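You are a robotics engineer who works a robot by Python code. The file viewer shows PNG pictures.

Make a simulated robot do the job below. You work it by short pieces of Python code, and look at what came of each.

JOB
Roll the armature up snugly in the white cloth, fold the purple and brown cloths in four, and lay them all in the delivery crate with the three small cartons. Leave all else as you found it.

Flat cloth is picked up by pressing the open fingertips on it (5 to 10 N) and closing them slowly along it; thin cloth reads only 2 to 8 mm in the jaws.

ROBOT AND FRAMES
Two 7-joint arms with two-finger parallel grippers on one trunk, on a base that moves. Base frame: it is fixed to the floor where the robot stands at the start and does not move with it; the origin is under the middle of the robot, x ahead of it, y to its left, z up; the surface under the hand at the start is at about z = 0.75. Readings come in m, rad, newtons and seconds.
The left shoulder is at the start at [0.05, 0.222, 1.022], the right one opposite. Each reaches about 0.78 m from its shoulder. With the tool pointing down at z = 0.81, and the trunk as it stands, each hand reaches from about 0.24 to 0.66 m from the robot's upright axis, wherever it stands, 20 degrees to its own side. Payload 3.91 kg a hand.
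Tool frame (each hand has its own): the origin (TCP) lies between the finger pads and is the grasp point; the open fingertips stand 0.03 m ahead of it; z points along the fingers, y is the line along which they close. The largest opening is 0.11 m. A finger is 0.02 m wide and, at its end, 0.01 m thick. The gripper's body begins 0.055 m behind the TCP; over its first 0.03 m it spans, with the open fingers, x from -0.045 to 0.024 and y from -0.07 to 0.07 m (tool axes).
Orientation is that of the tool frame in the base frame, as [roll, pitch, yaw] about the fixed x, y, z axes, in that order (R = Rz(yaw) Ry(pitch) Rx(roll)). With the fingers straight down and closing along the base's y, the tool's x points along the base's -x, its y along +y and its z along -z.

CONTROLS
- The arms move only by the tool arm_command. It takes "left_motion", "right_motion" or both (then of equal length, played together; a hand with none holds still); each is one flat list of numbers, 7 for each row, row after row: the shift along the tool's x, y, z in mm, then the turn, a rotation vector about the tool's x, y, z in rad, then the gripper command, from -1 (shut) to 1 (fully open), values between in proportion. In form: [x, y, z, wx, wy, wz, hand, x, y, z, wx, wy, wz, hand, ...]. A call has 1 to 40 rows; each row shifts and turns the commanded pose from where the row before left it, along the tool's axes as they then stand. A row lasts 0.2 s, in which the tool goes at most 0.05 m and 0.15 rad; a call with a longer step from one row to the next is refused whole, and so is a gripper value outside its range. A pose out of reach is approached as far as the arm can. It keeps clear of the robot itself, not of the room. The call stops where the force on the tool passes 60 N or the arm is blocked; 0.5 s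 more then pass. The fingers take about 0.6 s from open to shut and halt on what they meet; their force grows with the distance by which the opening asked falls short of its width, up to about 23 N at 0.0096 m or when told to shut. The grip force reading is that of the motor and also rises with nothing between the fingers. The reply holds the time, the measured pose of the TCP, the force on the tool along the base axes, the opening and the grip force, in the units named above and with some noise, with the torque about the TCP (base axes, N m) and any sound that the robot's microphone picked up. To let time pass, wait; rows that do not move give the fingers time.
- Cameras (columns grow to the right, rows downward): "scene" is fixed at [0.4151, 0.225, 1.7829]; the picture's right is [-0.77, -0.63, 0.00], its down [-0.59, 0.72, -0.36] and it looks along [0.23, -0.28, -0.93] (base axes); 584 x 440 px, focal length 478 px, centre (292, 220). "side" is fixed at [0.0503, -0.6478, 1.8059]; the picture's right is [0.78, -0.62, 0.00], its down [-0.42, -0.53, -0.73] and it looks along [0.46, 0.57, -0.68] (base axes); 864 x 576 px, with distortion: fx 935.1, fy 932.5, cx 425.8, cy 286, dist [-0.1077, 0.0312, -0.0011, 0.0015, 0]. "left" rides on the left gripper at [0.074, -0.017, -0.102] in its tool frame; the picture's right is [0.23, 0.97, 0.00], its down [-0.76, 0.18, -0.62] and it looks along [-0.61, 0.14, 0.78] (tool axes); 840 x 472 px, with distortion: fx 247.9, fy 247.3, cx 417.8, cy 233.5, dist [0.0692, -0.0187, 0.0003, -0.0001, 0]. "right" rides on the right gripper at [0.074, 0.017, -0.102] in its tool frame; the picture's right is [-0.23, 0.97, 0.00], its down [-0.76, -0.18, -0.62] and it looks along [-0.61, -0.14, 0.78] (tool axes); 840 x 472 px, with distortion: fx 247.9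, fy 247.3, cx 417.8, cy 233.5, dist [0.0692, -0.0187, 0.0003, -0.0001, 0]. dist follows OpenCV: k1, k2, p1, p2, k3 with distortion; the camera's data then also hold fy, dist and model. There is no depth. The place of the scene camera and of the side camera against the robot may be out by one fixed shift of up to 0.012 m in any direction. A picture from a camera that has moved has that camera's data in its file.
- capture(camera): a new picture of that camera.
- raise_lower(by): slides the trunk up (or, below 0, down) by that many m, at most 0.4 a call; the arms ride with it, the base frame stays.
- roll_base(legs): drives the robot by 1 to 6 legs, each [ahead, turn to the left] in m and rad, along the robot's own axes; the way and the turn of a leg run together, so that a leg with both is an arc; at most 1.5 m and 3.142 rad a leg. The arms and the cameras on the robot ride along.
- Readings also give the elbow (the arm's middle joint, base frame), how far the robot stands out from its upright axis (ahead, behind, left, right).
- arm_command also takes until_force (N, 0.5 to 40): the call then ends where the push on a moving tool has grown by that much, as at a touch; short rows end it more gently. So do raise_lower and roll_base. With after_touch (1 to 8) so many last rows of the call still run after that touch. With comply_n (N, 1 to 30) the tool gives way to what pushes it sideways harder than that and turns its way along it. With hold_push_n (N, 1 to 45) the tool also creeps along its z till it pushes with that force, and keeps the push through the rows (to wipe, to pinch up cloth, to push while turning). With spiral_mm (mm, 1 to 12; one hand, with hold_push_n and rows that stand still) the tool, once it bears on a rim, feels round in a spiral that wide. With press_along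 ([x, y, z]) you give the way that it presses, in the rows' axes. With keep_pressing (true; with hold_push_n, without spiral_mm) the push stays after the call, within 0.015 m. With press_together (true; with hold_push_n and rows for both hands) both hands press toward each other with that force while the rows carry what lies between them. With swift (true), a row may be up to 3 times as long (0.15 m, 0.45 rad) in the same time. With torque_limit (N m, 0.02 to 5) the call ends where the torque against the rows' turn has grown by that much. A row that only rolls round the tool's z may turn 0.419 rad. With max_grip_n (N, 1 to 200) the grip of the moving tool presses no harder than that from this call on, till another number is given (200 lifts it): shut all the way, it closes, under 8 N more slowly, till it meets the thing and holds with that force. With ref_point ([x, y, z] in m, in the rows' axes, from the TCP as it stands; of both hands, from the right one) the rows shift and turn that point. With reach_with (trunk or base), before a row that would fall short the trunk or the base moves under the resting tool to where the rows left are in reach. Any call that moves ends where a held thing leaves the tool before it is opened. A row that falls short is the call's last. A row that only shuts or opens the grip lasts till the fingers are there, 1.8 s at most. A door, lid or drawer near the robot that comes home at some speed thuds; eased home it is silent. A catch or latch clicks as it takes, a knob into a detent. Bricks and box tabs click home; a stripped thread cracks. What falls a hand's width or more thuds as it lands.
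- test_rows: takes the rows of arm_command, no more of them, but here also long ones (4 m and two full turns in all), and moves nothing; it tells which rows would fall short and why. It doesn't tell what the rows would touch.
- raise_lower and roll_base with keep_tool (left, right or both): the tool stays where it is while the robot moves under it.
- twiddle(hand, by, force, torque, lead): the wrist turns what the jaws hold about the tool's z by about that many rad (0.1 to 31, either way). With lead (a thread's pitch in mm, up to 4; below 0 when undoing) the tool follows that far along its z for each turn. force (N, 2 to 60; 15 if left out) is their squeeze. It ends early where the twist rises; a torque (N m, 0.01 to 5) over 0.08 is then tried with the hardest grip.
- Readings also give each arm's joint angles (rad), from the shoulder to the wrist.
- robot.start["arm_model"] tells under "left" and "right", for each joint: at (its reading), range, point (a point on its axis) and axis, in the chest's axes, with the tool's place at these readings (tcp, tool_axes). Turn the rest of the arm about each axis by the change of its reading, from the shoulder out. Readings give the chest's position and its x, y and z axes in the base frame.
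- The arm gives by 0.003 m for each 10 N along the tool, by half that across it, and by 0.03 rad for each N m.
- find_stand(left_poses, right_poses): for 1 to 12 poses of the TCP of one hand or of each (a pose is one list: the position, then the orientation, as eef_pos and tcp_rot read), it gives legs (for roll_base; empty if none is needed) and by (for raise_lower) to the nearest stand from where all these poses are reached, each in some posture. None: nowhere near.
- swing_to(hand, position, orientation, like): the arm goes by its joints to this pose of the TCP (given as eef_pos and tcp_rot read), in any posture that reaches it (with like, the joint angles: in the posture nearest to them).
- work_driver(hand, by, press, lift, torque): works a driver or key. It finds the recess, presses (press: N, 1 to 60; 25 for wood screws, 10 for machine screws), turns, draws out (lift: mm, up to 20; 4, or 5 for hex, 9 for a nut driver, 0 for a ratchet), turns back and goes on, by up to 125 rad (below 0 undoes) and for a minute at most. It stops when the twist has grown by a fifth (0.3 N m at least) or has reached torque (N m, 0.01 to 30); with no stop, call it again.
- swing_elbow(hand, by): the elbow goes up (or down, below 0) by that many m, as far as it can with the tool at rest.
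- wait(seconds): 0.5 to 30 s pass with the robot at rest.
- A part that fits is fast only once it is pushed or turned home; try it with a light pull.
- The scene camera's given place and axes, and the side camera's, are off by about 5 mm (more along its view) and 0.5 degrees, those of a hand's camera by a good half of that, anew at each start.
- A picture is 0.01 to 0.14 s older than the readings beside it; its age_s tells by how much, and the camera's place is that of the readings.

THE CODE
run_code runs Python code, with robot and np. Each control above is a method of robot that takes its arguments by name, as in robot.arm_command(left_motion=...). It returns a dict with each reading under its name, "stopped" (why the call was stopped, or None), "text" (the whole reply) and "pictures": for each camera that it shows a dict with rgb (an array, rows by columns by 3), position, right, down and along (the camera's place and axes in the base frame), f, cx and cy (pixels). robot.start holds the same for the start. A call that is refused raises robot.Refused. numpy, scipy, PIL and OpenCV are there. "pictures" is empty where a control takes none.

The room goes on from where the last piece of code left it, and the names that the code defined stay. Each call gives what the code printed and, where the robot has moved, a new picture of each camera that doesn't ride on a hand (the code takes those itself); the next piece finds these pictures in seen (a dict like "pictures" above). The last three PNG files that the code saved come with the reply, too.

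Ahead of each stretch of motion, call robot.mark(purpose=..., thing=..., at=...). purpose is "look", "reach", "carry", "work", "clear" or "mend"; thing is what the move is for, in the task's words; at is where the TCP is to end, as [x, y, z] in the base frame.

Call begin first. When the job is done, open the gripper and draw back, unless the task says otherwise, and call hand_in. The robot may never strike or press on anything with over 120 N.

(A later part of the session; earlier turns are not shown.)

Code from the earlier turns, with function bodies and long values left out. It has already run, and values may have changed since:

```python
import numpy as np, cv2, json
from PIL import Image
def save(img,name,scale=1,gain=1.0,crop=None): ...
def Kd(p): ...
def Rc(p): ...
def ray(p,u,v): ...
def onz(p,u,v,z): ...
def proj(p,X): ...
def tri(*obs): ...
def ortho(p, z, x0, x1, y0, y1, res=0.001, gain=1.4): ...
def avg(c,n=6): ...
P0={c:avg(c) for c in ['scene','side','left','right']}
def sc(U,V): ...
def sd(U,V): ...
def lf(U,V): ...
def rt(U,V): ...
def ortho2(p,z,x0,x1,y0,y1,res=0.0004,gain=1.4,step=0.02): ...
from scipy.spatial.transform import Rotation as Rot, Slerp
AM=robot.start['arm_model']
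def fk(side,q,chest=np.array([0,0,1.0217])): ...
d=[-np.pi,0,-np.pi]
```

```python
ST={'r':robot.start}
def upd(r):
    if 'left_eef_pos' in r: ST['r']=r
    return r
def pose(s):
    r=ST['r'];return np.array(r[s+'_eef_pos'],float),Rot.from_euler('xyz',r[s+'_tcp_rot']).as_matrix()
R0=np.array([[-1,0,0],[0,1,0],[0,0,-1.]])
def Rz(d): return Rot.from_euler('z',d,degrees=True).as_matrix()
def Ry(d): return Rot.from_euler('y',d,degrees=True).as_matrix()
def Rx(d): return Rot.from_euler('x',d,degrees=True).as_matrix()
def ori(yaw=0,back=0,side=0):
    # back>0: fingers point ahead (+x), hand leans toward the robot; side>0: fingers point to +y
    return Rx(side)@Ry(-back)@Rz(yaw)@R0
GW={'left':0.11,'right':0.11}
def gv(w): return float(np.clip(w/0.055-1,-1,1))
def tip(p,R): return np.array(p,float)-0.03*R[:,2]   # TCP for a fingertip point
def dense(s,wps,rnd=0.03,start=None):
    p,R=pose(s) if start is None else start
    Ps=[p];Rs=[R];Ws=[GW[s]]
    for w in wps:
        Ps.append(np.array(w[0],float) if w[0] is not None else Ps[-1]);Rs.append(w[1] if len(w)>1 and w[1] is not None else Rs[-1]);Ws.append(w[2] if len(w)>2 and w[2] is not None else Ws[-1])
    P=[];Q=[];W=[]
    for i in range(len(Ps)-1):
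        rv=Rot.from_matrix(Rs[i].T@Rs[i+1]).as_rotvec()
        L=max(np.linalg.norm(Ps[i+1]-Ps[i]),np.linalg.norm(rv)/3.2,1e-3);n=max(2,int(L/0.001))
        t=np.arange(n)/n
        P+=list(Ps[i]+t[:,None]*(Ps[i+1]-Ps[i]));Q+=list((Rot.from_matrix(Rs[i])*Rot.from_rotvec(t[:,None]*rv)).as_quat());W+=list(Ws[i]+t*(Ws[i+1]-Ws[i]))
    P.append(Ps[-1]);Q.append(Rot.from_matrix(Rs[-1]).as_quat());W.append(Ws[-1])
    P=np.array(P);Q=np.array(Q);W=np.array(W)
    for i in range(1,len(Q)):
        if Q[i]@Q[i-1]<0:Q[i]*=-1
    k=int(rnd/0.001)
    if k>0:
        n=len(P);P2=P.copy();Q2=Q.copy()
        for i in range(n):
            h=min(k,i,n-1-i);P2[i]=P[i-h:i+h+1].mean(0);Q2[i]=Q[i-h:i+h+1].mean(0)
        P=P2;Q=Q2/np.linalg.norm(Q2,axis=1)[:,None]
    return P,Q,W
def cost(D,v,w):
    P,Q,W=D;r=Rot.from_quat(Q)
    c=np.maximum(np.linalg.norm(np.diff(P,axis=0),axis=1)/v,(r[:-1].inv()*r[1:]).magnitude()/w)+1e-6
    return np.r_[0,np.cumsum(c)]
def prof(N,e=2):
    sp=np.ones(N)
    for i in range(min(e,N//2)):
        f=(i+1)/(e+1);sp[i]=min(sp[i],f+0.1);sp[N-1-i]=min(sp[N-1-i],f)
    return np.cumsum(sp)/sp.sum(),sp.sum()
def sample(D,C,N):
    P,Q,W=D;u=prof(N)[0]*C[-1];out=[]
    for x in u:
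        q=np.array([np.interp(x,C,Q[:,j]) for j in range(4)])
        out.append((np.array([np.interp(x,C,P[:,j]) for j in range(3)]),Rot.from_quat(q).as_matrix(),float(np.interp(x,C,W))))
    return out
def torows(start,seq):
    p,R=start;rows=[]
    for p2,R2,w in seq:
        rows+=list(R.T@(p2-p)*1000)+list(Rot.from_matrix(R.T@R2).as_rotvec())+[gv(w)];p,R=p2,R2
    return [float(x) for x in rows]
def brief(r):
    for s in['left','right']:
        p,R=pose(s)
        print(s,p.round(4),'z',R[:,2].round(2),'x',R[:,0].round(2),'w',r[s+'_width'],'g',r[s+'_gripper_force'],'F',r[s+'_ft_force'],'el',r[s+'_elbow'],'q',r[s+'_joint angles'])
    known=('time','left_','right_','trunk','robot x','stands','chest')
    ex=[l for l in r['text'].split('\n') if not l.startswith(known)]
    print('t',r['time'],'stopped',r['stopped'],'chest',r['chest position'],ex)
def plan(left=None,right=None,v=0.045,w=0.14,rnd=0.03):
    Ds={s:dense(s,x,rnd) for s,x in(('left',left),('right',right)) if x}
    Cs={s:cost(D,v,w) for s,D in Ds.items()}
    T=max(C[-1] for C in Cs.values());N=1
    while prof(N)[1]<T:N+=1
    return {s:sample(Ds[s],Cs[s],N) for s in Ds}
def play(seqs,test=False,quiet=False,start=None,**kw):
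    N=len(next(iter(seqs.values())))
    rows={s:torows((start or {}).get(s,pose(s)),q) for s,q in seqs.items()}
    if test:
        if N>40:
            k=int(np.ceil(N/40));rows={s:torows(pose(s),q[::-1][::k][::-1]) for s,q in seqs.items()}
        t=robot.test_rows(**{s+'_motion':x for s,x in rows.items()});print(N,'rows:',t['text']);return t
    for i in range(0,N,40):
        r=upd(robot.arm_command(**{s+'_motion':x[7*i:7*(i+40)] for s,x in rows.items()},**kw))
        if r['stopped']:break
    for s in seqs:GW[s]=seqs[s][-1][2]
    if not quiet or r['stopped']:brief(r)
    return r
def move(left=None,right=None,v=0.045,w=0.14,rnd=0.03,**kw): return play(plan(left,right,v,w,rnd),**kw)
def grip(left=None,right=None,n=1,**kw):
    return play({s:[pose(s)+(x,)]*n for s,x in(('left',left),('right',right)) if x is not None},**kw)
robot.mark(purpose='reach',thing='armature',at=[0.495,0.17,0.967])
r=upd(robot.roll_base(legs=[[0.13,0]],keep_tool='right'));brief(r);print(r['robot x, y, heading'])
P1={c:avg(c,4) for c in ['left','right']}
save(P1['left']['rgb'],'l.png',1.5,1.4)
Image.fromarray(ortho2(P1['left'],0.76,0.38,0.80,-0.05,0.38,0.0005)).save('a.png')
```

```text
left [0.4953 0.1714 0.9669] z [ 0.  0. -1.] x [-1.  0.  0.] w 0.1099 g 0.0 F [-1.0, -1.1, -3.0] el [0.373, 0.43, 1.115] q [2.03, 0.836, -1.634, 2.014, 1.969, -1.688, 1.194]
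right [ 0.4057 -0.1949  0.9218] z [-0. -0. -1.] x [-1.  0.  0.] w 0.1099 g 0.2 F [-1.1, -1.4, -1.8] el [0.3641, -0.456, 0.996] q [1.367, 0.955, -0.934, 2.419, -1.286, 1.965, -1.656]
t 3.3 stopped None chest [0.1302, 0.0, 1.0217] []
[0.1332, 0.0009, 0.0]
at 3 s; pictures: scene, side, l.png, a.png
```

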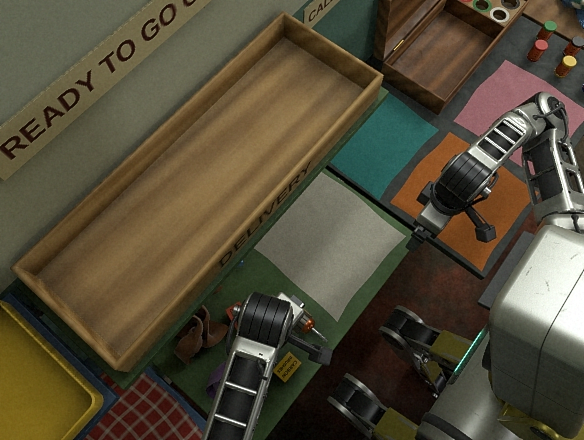

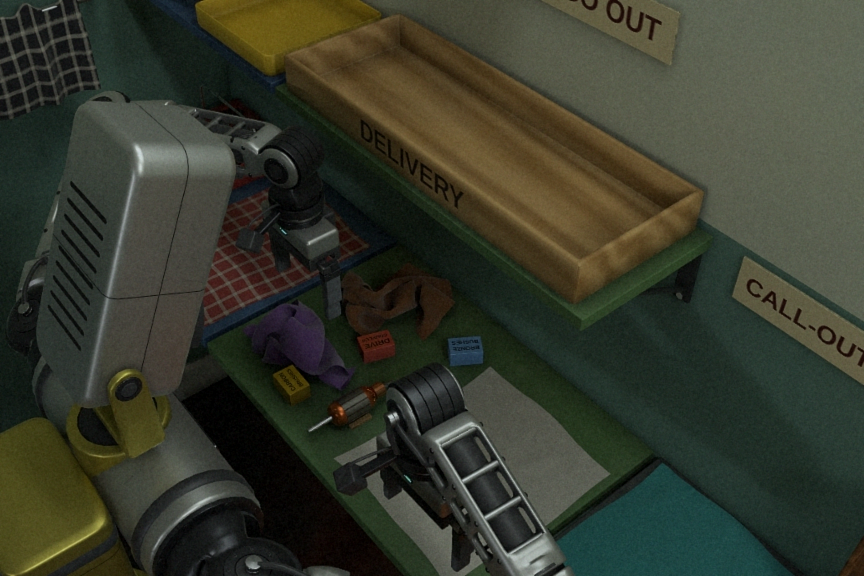

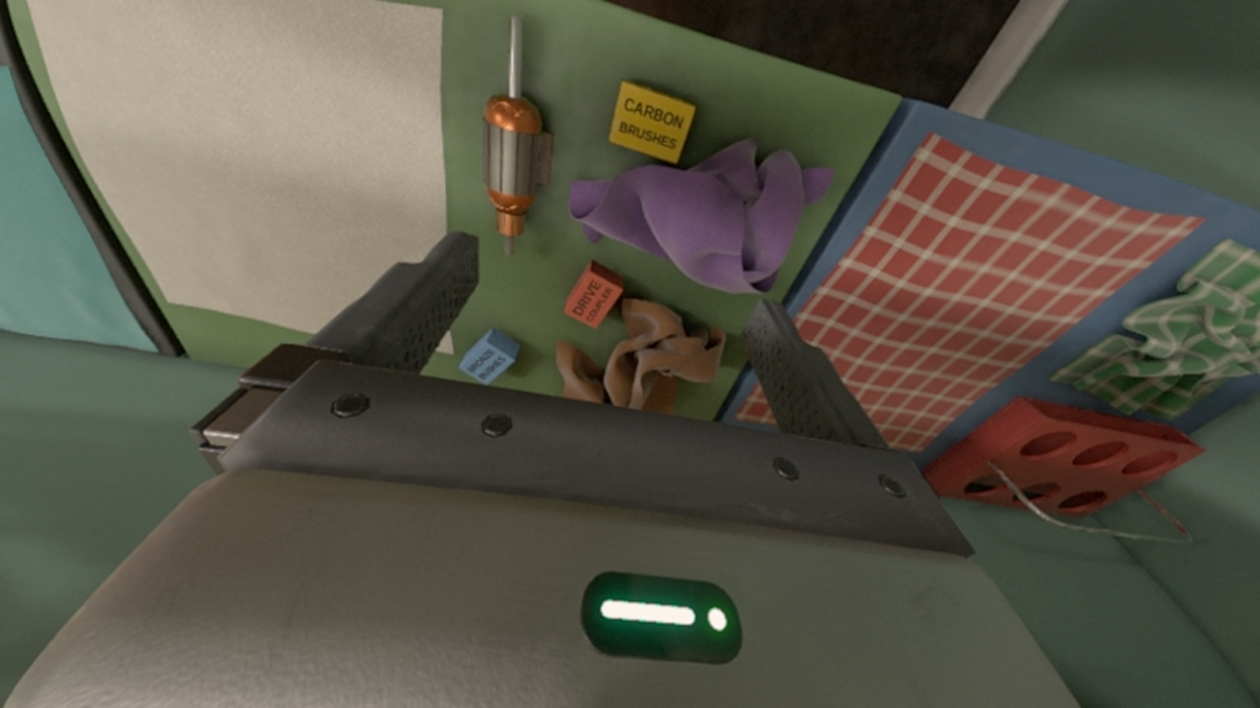

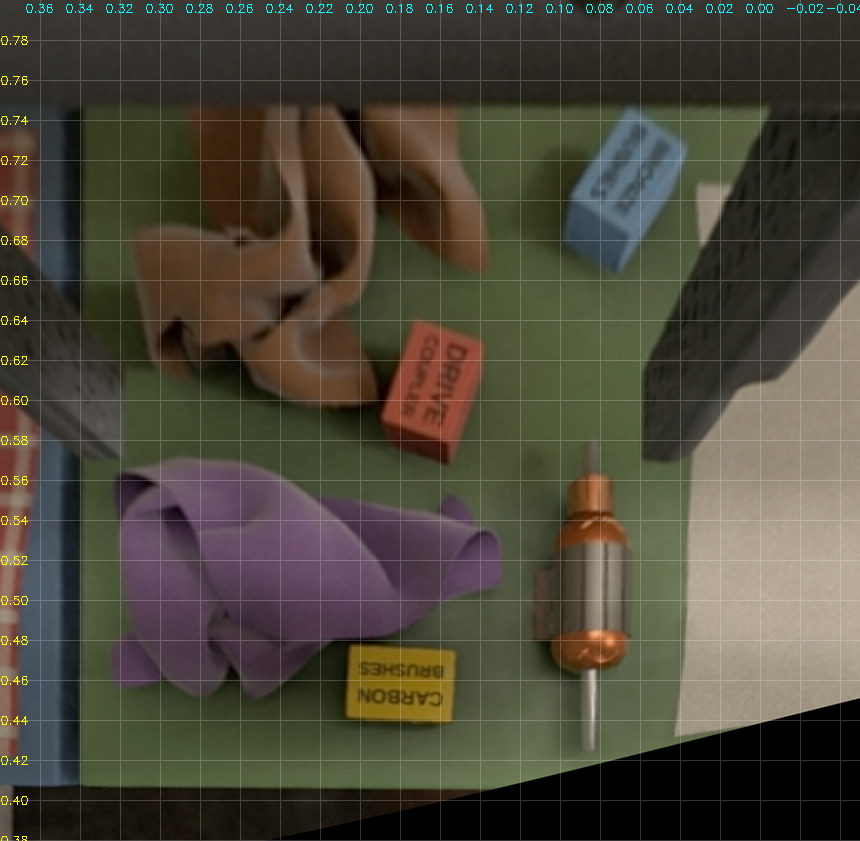

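```python
def l1(U,V): return (P1['left'],(U+.5)/1.5-.5,(V+.5)/1.5-.5)
print('shaft near',tri(lf(508,232),l1(516,17)),tri(lf(508,232),l1(516,17),rt(1134,109)))
print('shaft far',tri(lf(503,366),l1(509,253)),tri(lf(503,366),l1(509,253),rt(1026,321)))
print('white NL',tri(lf(454,218),l1(442,10),rt(1005,138)))
for n,uv in dict(FL=(452,354),FR=(168,302),NL=(442,10)).items(): print(n,onz(*l1(*uv),0.752).round(4))
print('side FL,FR',onz(*sd(981,733),.752).round(4),onz(*sd(1221,947),.752).round(4),'NL',onz(*sd(668,917),.752).round(4))
print('NR',onz(*rt(619,226),.752).round(4),onz(*lf(81,126),.752).round(4))
print('yellow top',[tri(a,b) for a,b in [(lf(587,268),l1(622,81)),(lf(643,281),l1(695,106)),(lf(633,313),l1(677,163)),(lf(580,301),l1(610,141))]])
pa=np.array([0.502,0.0855,0.791])
move(left=[([0.502,0.0855,0.85],ori(),0.065),(pa,),(pa+[0,0,0.05],),([0.555,-0.085,0.83],ori(-90)),([0.555,-0.085,0.793],)],test=True)
move(right=[([0.45,-0.2,0.85],ori(-45)),([0.45,-0.19,0.78],)],test=True)
```

```text
shaft near (array([0.4248, 0.0874, 0.7711]), [0.0009, 0.0009]) (array([0.4252, 0.0873, 0.7709]), [0.0009, 0.001, 0.0008])
shaft far (array([0.574 , 0.0863, 0.7696]), [0.0007, 0.0007]) (array([0.572 , 0.087 , 0.7712]), [0.001, 0.0012, 0.0015])
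white NL (array([0.4324, 0.0393, 0.752 ]), [0.0009, 0.0008, 0.0002])
FL [0.7159 0.0276 0.752 ]
FR [ 0.7093 -0.2219  0.752 ]
NL [0.4328 0.04   0.752 ]
side FL,FR [0.7247 0.0384 0.752 ] [ 0.7213 -0.2141  0.752 ] NL [0.4403 0.0443 0.752 ]
NR [ 0.428  -0.2055  0.752 ] [ 0.4271 -0.2113  0.752 ]
yellow top [(array([0.4385, 0.1542, 0.7762]), [0.0006, 0.0006]), (array([0.4405, 0.204 , 0.7742]), [0.0003, 0.0003]), (array([0.4748, 0.2031, 0.7745]), [0.0001, 0.0001]), (array([0.4719, 0.1533, 0.7767]), [0.0006, 0.0006])]
19 rows: every row is in reach
9 rows: every row is in reach
at 3 s; pictures: scene, side
```

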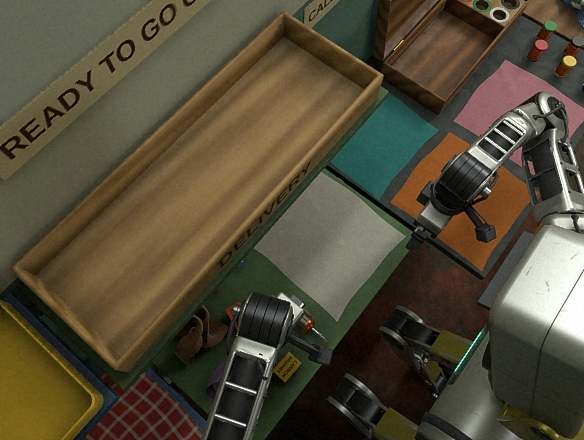

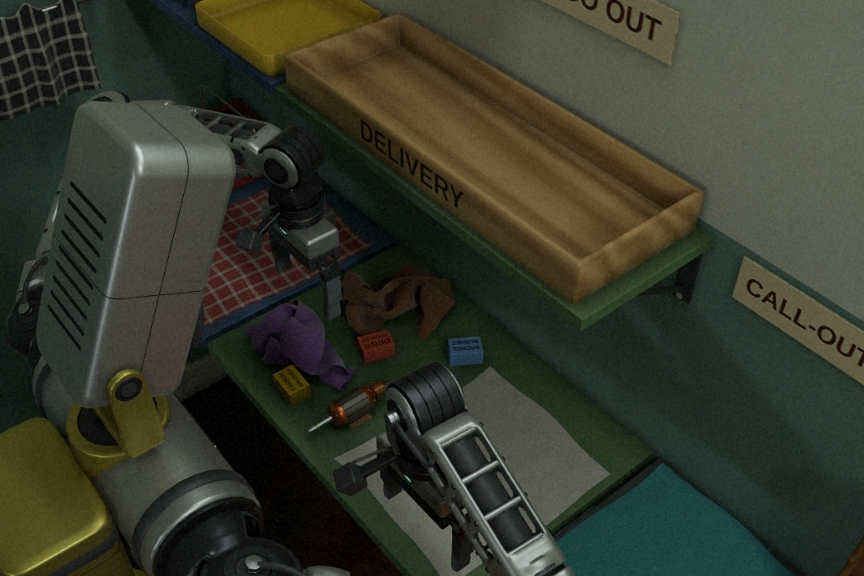

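```python
pa=np.array([0.502,0.0868,0.791])
robot.mark(purpose='reach',thing='armature',at=list(pa))
r=move(left=[([0.502,0.0868,0.86],ori(),0.062),(pa,)])
r=grip(left=0.0)
def views(cams=('left',),n=3,scale=1.5):
    out={}
    for c in cams:
        out[c]=avg(c,n)
    return out
V=views(['left']);save(V['left']['rgb'],'l.png',1.5,1.3)
```

```text
left [0.502  0.0863 0.7901] z [ 0. -0. -1.] x [-1.  0. -0.] w 0.0621 g 0.2 F [-0.3, 0.9, -0.4] el [0.443, 0.361, 1.049] q [1.693, 0.548, -1.852, 1.995, 1.578, -1.33, 1.433]
right [ 0.406  -0.1949  0.9217] z [-0. -0. -1.] x [-1.  0.  0.] w 0.1099 g 0.0 F [-1.4, -1.6, -1.7] el [0.3641, -0.456, 0.996] q [1.367, 0.955, -0.934, 2.419, -1.286, 1.965, -1.658]
t 5.1 stopped None chest [0.1305, 0.0, 1.0217] ["left joints allow a turn about the tool's z of: [4.363, -1.571]"]
left [0.502  0.088  0.7909] z [-0.01  0.   -1.  ] x [-1.   -0.01  0.  ] w 0.0383 g 23.1 F [-2.0, 3.0, -0.6] el [0.443, 0.361, 1.049] q [1.695, 0.55, -1.85, 1.991, 1.585, -1.335, 1.429]
right [ 0.4059 -0.1947  0.9218] z [-0. -0. -1.] x [-1.  0.  0.] w 0.1099 g 0.1 F [-1.3, -1.8, -1.1] el [0.3641, -0.456, 0.996] q [1.367, 0.955, -0.934, 2.419, -1.286, 1.965, -1.658]
t 6.0 stopped None chest [0.1303, 0.0002, 1.0217] ["left joints allow a turn about the tool's z of: [4.363, -1.571]"]
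at 6 s; pictures: scene, side, l.png
```

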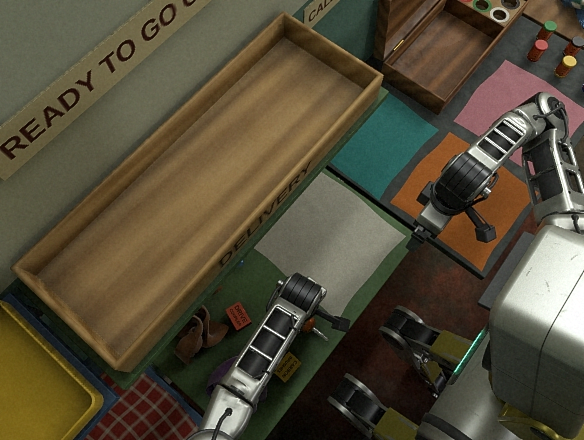

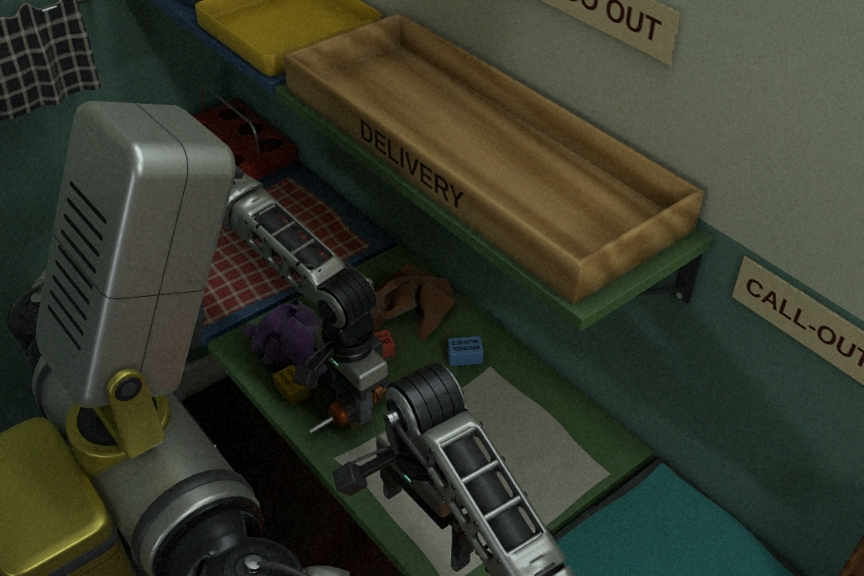

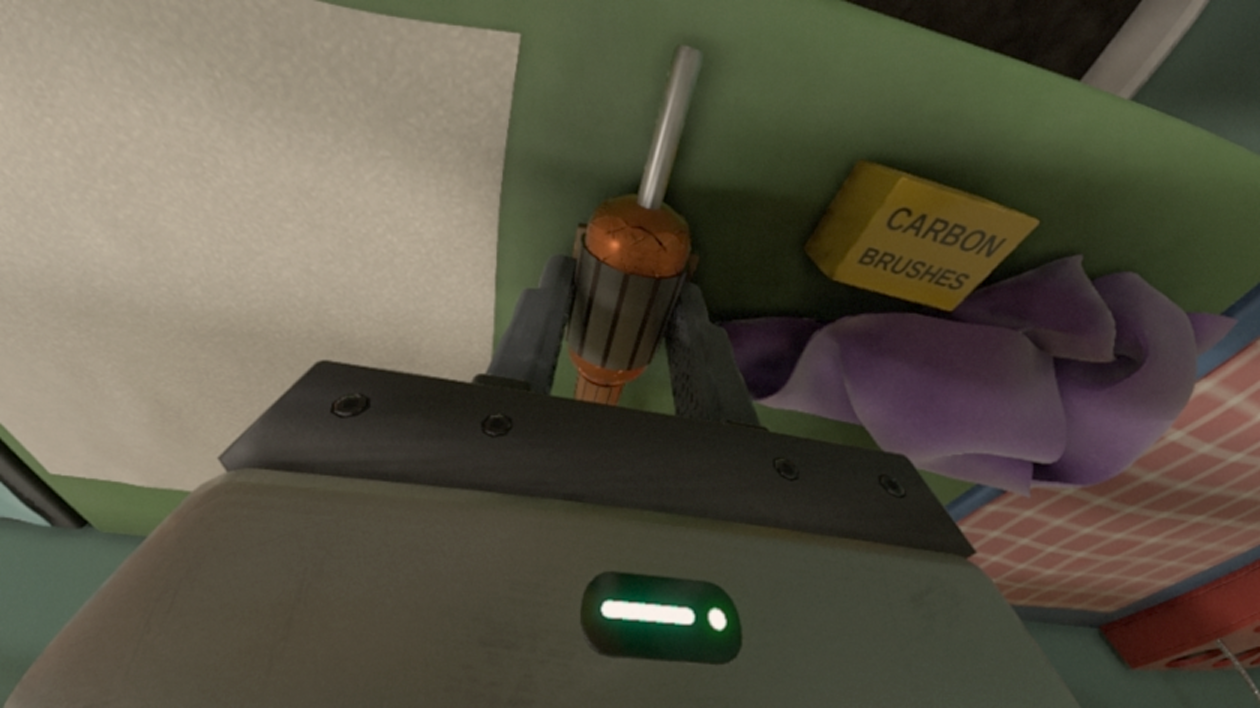

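```python
pb=np.array([0.556,-0.0915,0.797])
robot.mark(purpose='carry',thing='armature',at=[0.556,-0.0915,0.792])
r=move(left=[([0.502,0.087,0.835],),([0.556,-0.0915,0.83],ori(-92)),(pb,)],rnd=0.02)
r=move(left=[(pb-[0,0,0.007],)],v=0.003,until_force=5)
V=views(['left']);save(V['left']['rgb'],'l.png',1.5,1.3)
```

```text
left [ 0.5556 -0.0935  0.7974] z [ 0. -0. -1.] x [ 0.04  1.   -0.  ] w 0.0383 g 23.1 F [-0.7, -0.4, -2.6] el [0.476, 0.182, 1.026] q [1.593, -0.068, -1.719, 1.299, 1.632, -1.429, -0.253]
right [ 0.4062 -0.195   0.9217] z [-0. -0. -1.] x [-1.  0.  0.] w 0.1099 g 0.1 F [-2.2, -0.5, -0.9] el [0.3641, -0.456, 0.996] q [1.367, 0.955, -0.935, 2.421, -1.286, 1.965, -1.658]
t 9.4 stopped None chest [0.1307, -0.0001, 1.0221] ["left joints allow a turn about the tool's z of: [2.618, -3.316]"]
left [ 0.5558 -0.0909  0.791 ] z [ 0. -0. -1.] x [ 0.04  1.   -0.  ] w 0.0383 g 23.0 F [-0.4, -2.2, -2.2] el [0.476, 0.184, 1.022] q [1.581, -0.061, -1.726, 1.306, 1.621, -1.419, -0.25]
right [ 0.4061 -0.195   0.9217] z [-0. -0. -1.] x [-1.  0.  0.] w 0.1099 g 0.1 F [-2.3, -0.5, -0.9] el [0.3641, -0.456, 0.996] q [1.365, 0.956, -0.935, 2.421, -1.286, 1.965, -1.658]
t 10.7 stopped None chest [0.1306, -0.0001, 1.0221] ["left joints allow a turn about the tool's z of: [2.618, -3.316]"]
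at 11 s; pictures: scene, side, l.png
```

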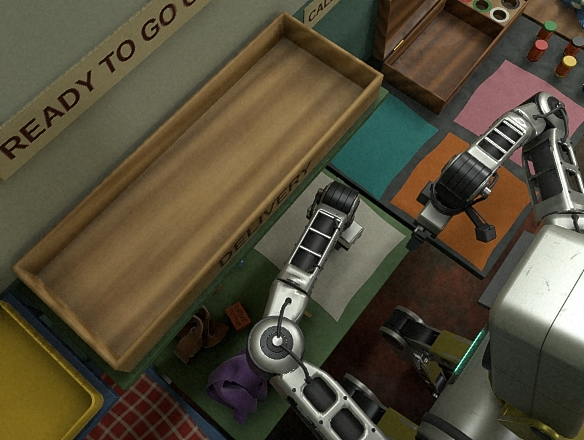

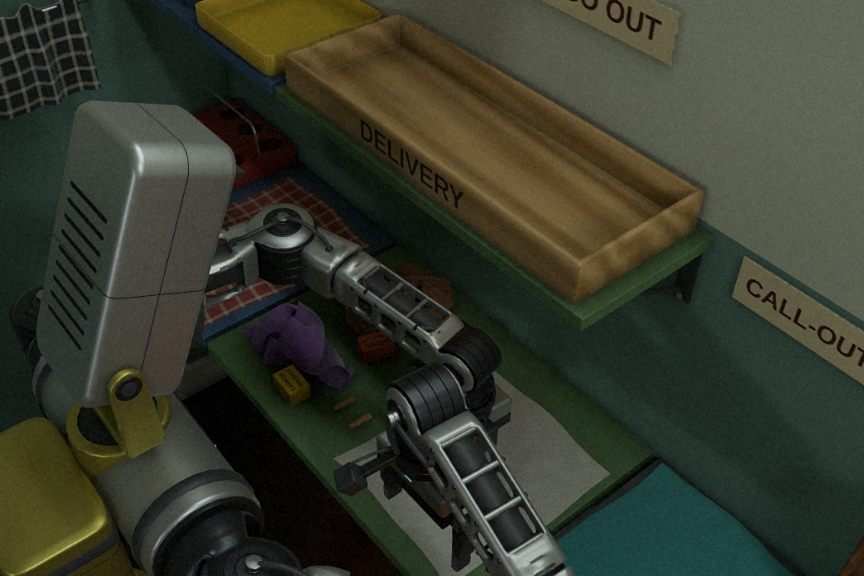

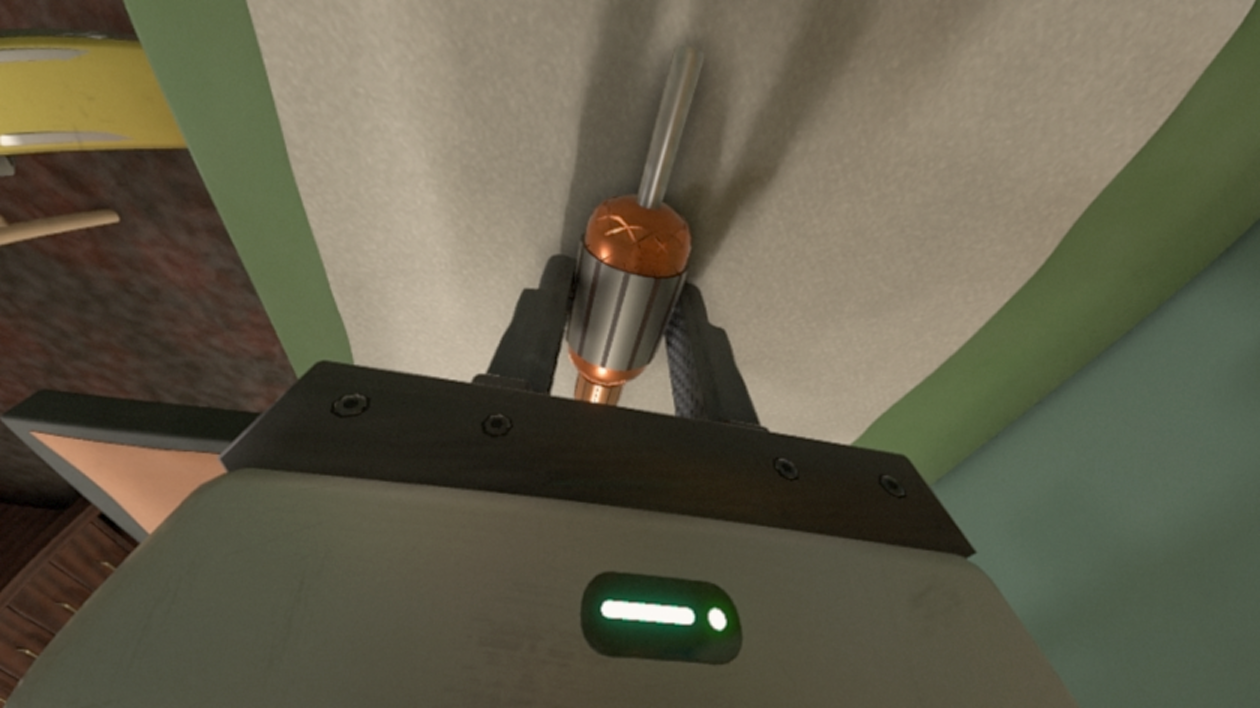

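```python
CMD={}
def cpose(s):
    p,R=pose(s)
    if s in CMD and np.linalg.norm(CMD[s][0]-p)<0.005 and Rot.from_matrix(CMD[s][1].T@R).magnitude()<0.05: return CMD[s]
    return p,R
def plan(left=None,right=None,v=0.045,w=0.14,rnd=0.03):
    Ds={s:dense(s,x,rnd,cpose(s)) for s,x in(('left',left),('right',right)) if x}
    Cs={s:cost(D,v,w) for s,D in Ds.items()}
    T=max(C[-1] for C in Cs.values());N=1
    while prof(N)[1]<T:N+=1
    return {s:sample(Ds[s],Cs[s],N) for s in Ds}
def play(seqs,test=False,quiet=False,**kw):
    N=len(next(iter(seqs.values())))
    rows={s:torows(cpose(s),q) for s,q in seqs.items()}
    if test:
        if N>40:
            k=int(np.ceil(N/40));rows={s:torows(cpose(s),q[::-1][::k][::-1]) for s,q in seqs.items()}
        t=robot.test_rows(**{s+'_motion':x for s,x in rows.items()});print(N,'rows:',t['text']);return t
    for i in range(0,N,40):
        r=upd(robot.arm_command(**{s+'_motion':x[7*i:7*(i+40)] for s,x in rows.items()},**kw))
        if r['stopped']:break
    for s in seqs:
        GW[s]=seqs[s][-1][2]
        if r['stopped'] or 'hold_push_n' in kw or 'comply_n' in kw: CMD.pop(s,None)
        else: CMD[s]=seqs[s][-1][:2]
    if not quiet or r['stopped']:brief(r)
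    return r
def grip(left=None,right=None,n=1,**kw):
    return play({s:[tuple(cpose(s))+(x,)]*n for s,x in(('left',left),('right',right)) if x is not None},**kw)
cl=np.array([0.4525,0.017,0.805]);cr=np.array([0.450,-0.1875,0.805])
robot.mark(purpose='clear',thing='armature',at=[0.556,-0.091,0.791])
grip(left=0.05,n=2,quiet=True)
robot.mark(purpose='reach',thing='white cloth',at=list(cl))
r=move(left=[([0.556,-0.091,0.845],),(cl+[0.01,-0.005,0.035],ori(-47),0.042),(cl,)],right=[(cr+[0,0,0.04],ori(43),0.042),(cr,)],rnd=0.02)
V=views(['left','right'])
Image.fromarray(np.hstack([ortho2(V['left'],0.752,0.39,0.6,-0.1,0.1),ortho2(V['right'],0.752,0.39,0.6,-0.26,-0.06)])).save('a.png')
save(np.vstack([V['left']['rgb'],V['right']['rgb']]),'l.png',1.2,1.2)
```

```text
left [0.4526 0.0167 0.8044] z [-0.  0. -1.] x [-0.68  0.73  0.  ] w 0.0432 g 0.2 F [-0.3, -0.3, -0.1] el [0.467, 0.299, 1.055] q [1.703, 0.325, -1.791, 2.033, 1.607, -1.356, 0.869]
right [ 0.4493 -0.1878  0.8051] z [-0.  0. -1.] x [-0.73 -0.68 -0.  ] w 0.0423 g 0.1 F [-1.0, -2.9, -1.2] el [0.354, -0.46, 0.972] q [1.269, 0.988, -1.344, 2.314, -1.709, 1.658, -2.594]
t 13.9 stopped None chest [0.1304, -0.0, 1.021] ["left joints allow a turn about the tool's z of: [3.84, -2.094]", "right joints allow a turn about the tool's z of: [5.585, -0.349]"]
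at 14 s; pictures: scene, side, a.png, l.png
```

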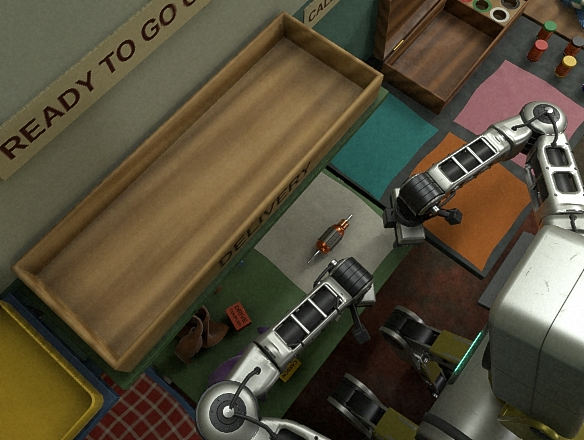

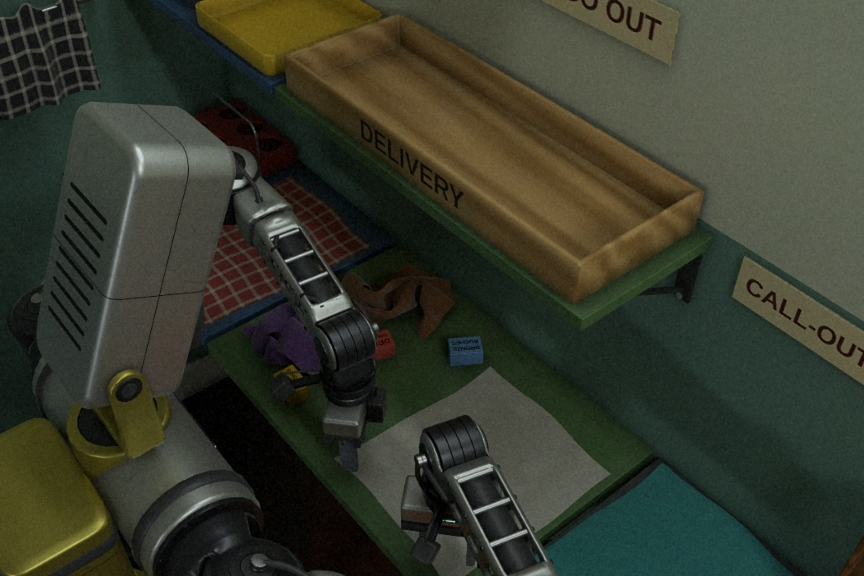

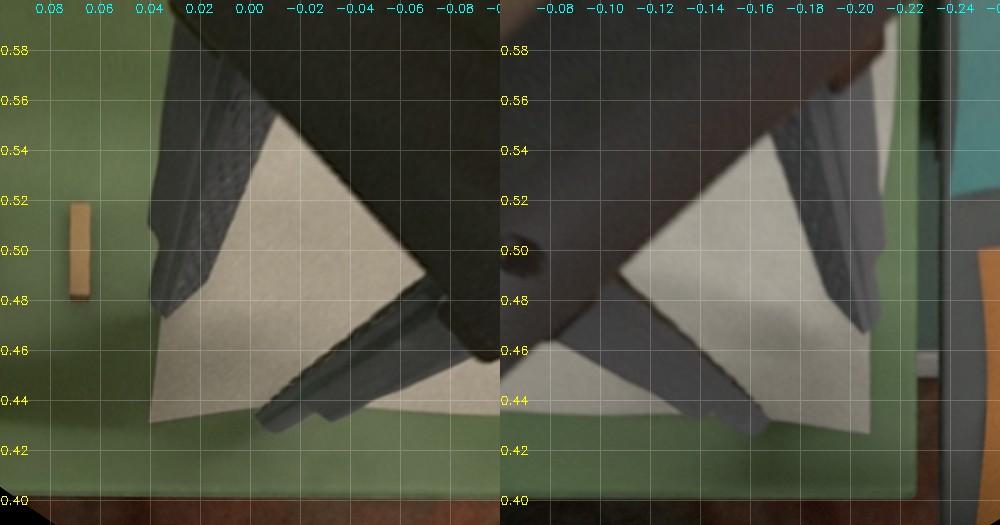

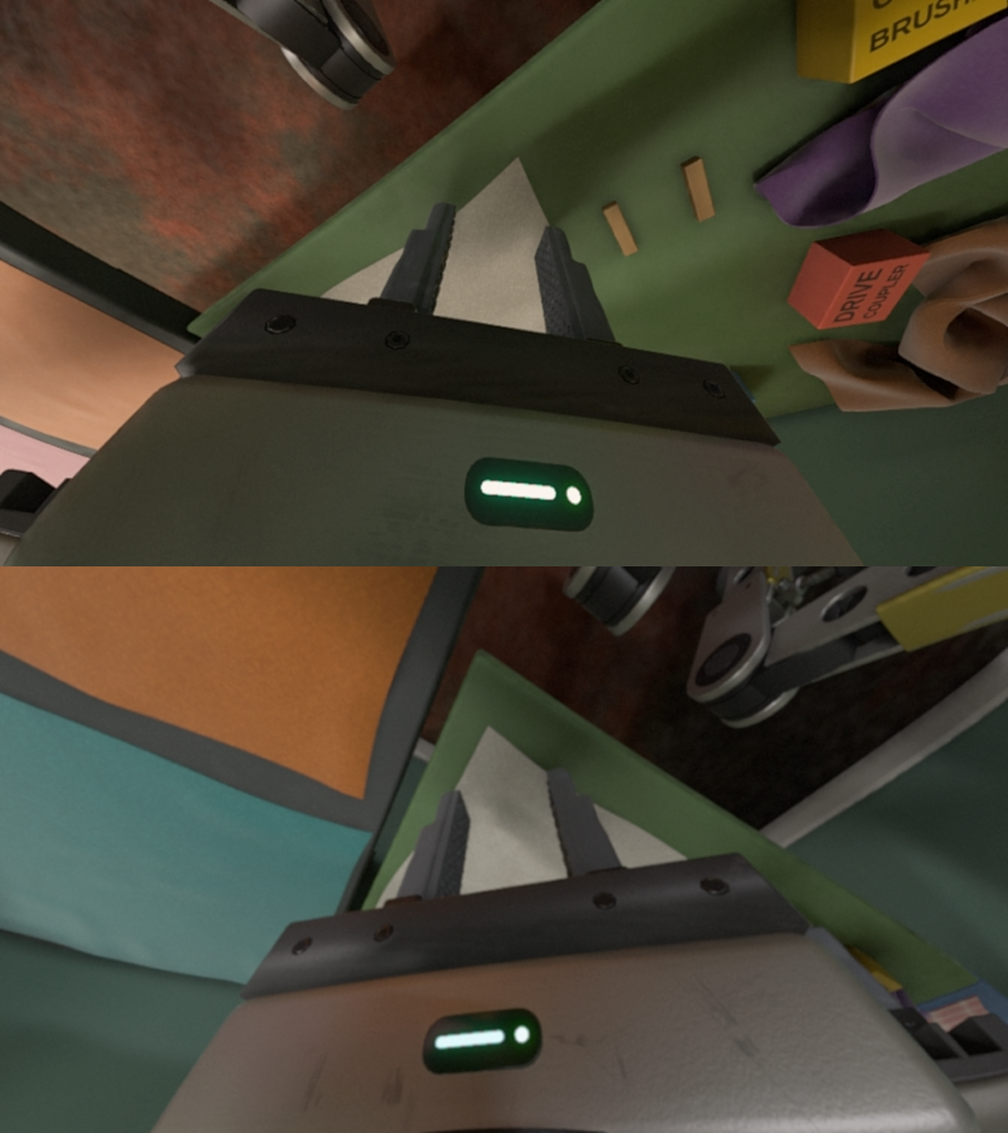

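```python
cl=np.array([0.457,0.0135,0.783]);cr=np.array([0.4535,-0.1845,0.783])
robot.mark(purpose='reach',thing='white cloth',at=list(cl))
r=move(left=[(cl,None,0.04)],right=[(cr,None,0.04)],v=0.012)
def pinch(hands,w0,n=7,push=7,pre=3,**kw):
    seqs={}
    for s in hands:
        p,R=cpose(s);w=w0[s] if isinstance(w0,dict) else w0
        seqs[s]=[(p,R,w)]*pre+[(p,R,w*(1-(i+1)/n)) for i in range(n)]+[(p,R,0.0)]
    return play(seqs,hold_push_n=push,**kw)
robot.mark(purpose='work',thing='white cloth',at=list(cl))
r=pinch(['left','right'],0.04)
V=views(['left','right'])
save(np.vstack([V['left']['rgb'],V['right']['rgb']]),'l.png',1.5,1.2)
```

```text
left [0.4564 0.0131 0.7822] z [-0.  0. -1.] x [-0.68  0.73  0.  ] w 0.0403 g 0.1 F [-1.6, -1.2, 0.1] el [0.469, 0.293, 1.041] q [1.658, 0.304, -1.824, 2.0, 1.557, -1.33, 0.864]
right [ 0.4533 -0.185   0.7828] z [ 0.  0. -1.] x [-0.73 -0.68 -0.  ] w 0.0391 g 0.0 F [-1.2, -1.6, -0.4] el [0.355, -0.457, 0.962] q [1.222, 0.97, -1.379, 2.286, -1.782, 1.621, -2.602]
t 15.2 stopped None chest [0.1304, -0.0, 1.021] ["left joints allow a turn about the tool's z of: [3.84, -2.094]", "right joints allow a turn about the tool's z of: [5.585, -0.349]"]
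left [0.4568 0.0115 0.7816] z [ 0.01 -0.01 -1.  ] x [-0.68  0.73 -0.01] w 0.0023 g 18.3 F [0.1, -2.4, 6.5] el [0.47, 0.293, 1.04] q [1.653, 0.304, -1.822, 2.0, 1.543, -1.326, 0.871]
right [ 0.4532 -0.1829  0.7812] z [ 0.    0.01 -1.  ] x [-0.73 -0.68 -0.01] w 0.0049 g 2.7 F [-2.4, 0.3, 5.7] el [0.356, -0.456, 0.96] q [1.216, 0.965, -1.379, 2.285, -1.791, 1.616, -2.597]
t 23.5 stopped None chest [0.1299, 0.0001, 1.0209] ["left joints allow a turn about the tool's z of: [3.84, -2.094]", "right joints allow a turn about the tool's z of: [5.76, -0.349]"]
at 24 s; pictures: scene, side, l.png
```

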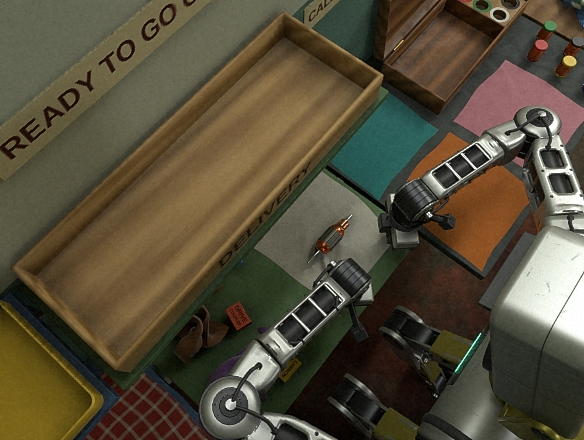

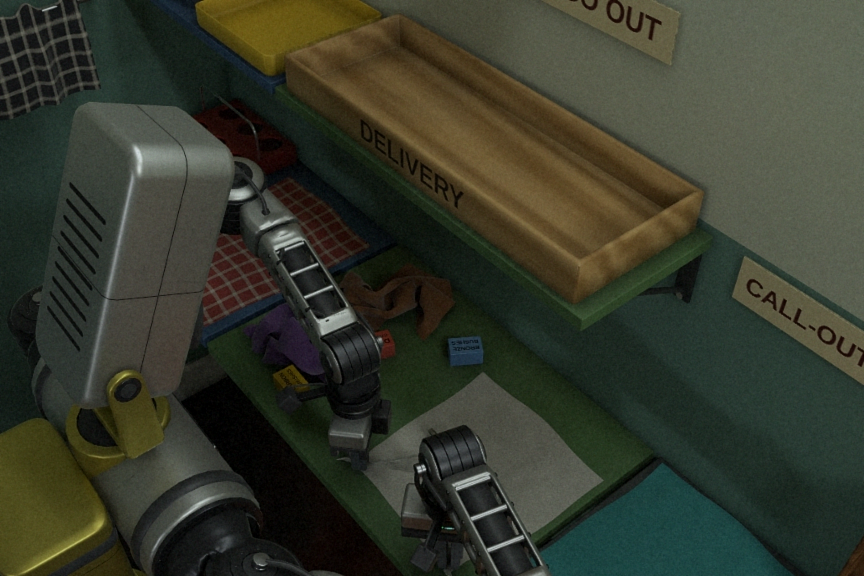

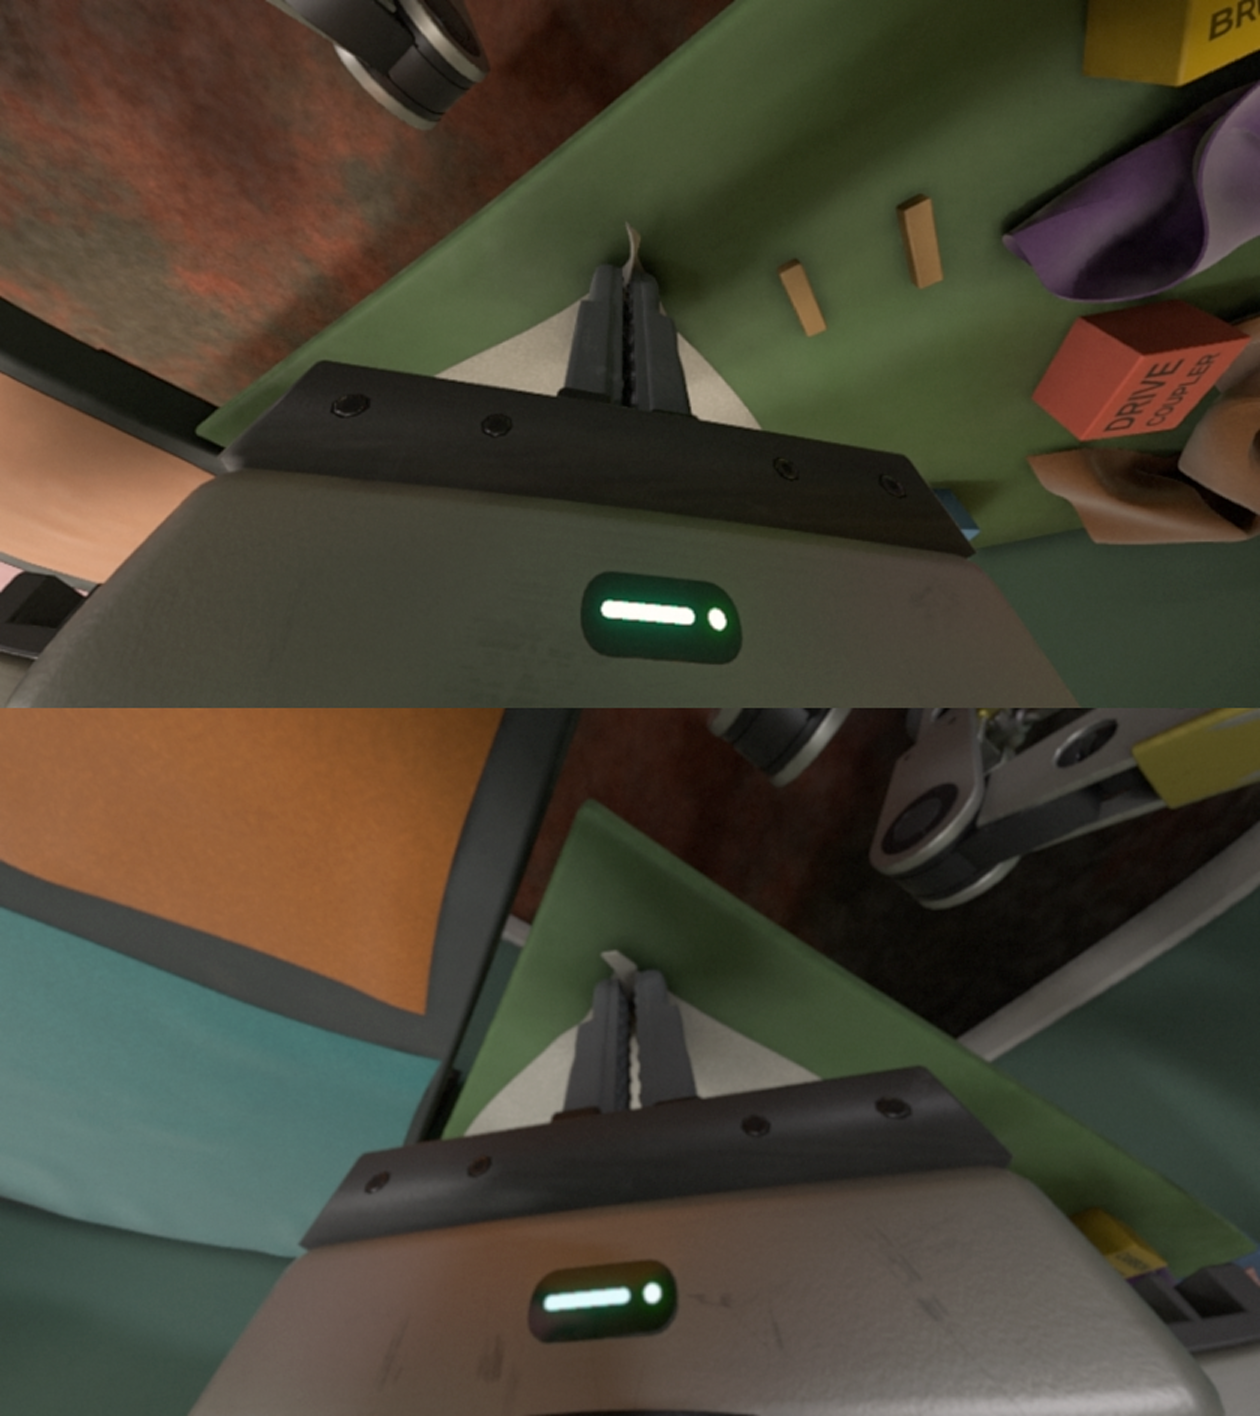

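```python
def fix(p,c):
    q=dict(p);q['position']=np.array(p['position'])+OFF[c];return q
OFF={'scene':np.array([-0.011,0.002,0.0]),'side':np.array([-0.009,-0.006,0.0]),'left':np.zeros(3),'right':np.zeros(3)}
def look(c,n=4): return fix(avg(c,n),c)
r=robot.capture(camera='scene');print(r.keys())
S=look('scene');D=look('side')
Image.fromarray(np.hstack([ortho2(S,0.771,0.39,0.76,-0.26,0.08,0.0005),ortho2(D,0.752,0.39,0.76,-0.26,0.08,0.0005)])).save('a.png')
print(r['text'])
```

```text
dict_keys(['stopped', 'text', 'taken', 'pictures'])
taken
at 24 s; pictures: a.png
```

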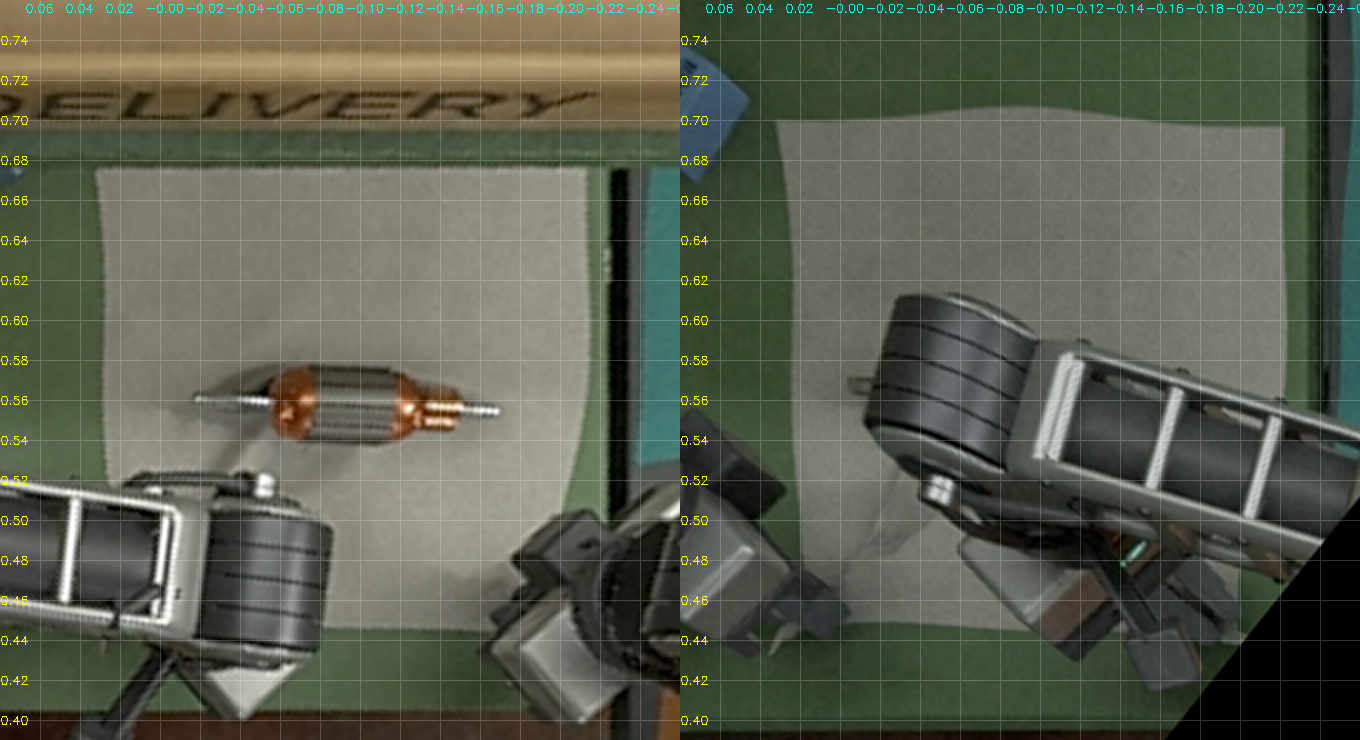

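```python
def flap(y0,yaw0,yaw1,dx=0):
    pts=[(0.468,0.79,0,0.05),(0.50,0.823,0,0.3),(0.54,0.83,-5,0.6),(0.577,0.812,-11,0.85),(0.597,0.773,-15,1)]
    out=[]
    for x,z,b,f in pts:
        R=ori(yaw0+(yaw1-yaw0)*f,b);out.append((tip([x+dx*f,y0-0.006*f,z],R),R,0.0))
    return out
L=flap(0.0095,-47,-92,0.003);Rr=flap(-0.181,43,80,-0.003)
t=move(left=L,right=Rr,test=True,v=0.02,w=0.1,rnd=0.015)
if 'every row is in reach' in t['text']:
    robot.mark(purpose='work',thing='white cloth',at=list(L[-1][0]))
    r=move(left=L,right=Rr,v=0.018,w=0.1,rnd=0.015)
    V=views(['left','right'])
    save(np.vstack([V['left']['rgb'],V['right']['rgb']]),'l.png',1.5,1.2)
    S=look('scene');D=look('side')
    save(S['rgb'],'a.png',5,1.3,(230,150,430,330));save(D['rgb'],'b.png',3,1.5,(330,330,660,576))
```

```text
14 rows: right hand would fall short: row 7, 8, 9, 10, 11, 12, 13, 14 (row 7: joint 7 at its end (1 is at the shoulder); short by 0.007 m and 0.035 rad; another posture of the arm reaches the last pose; with reach_with the robot looks for a place from which the rows are in reach)
at 24 s; pictures: scene, side
```

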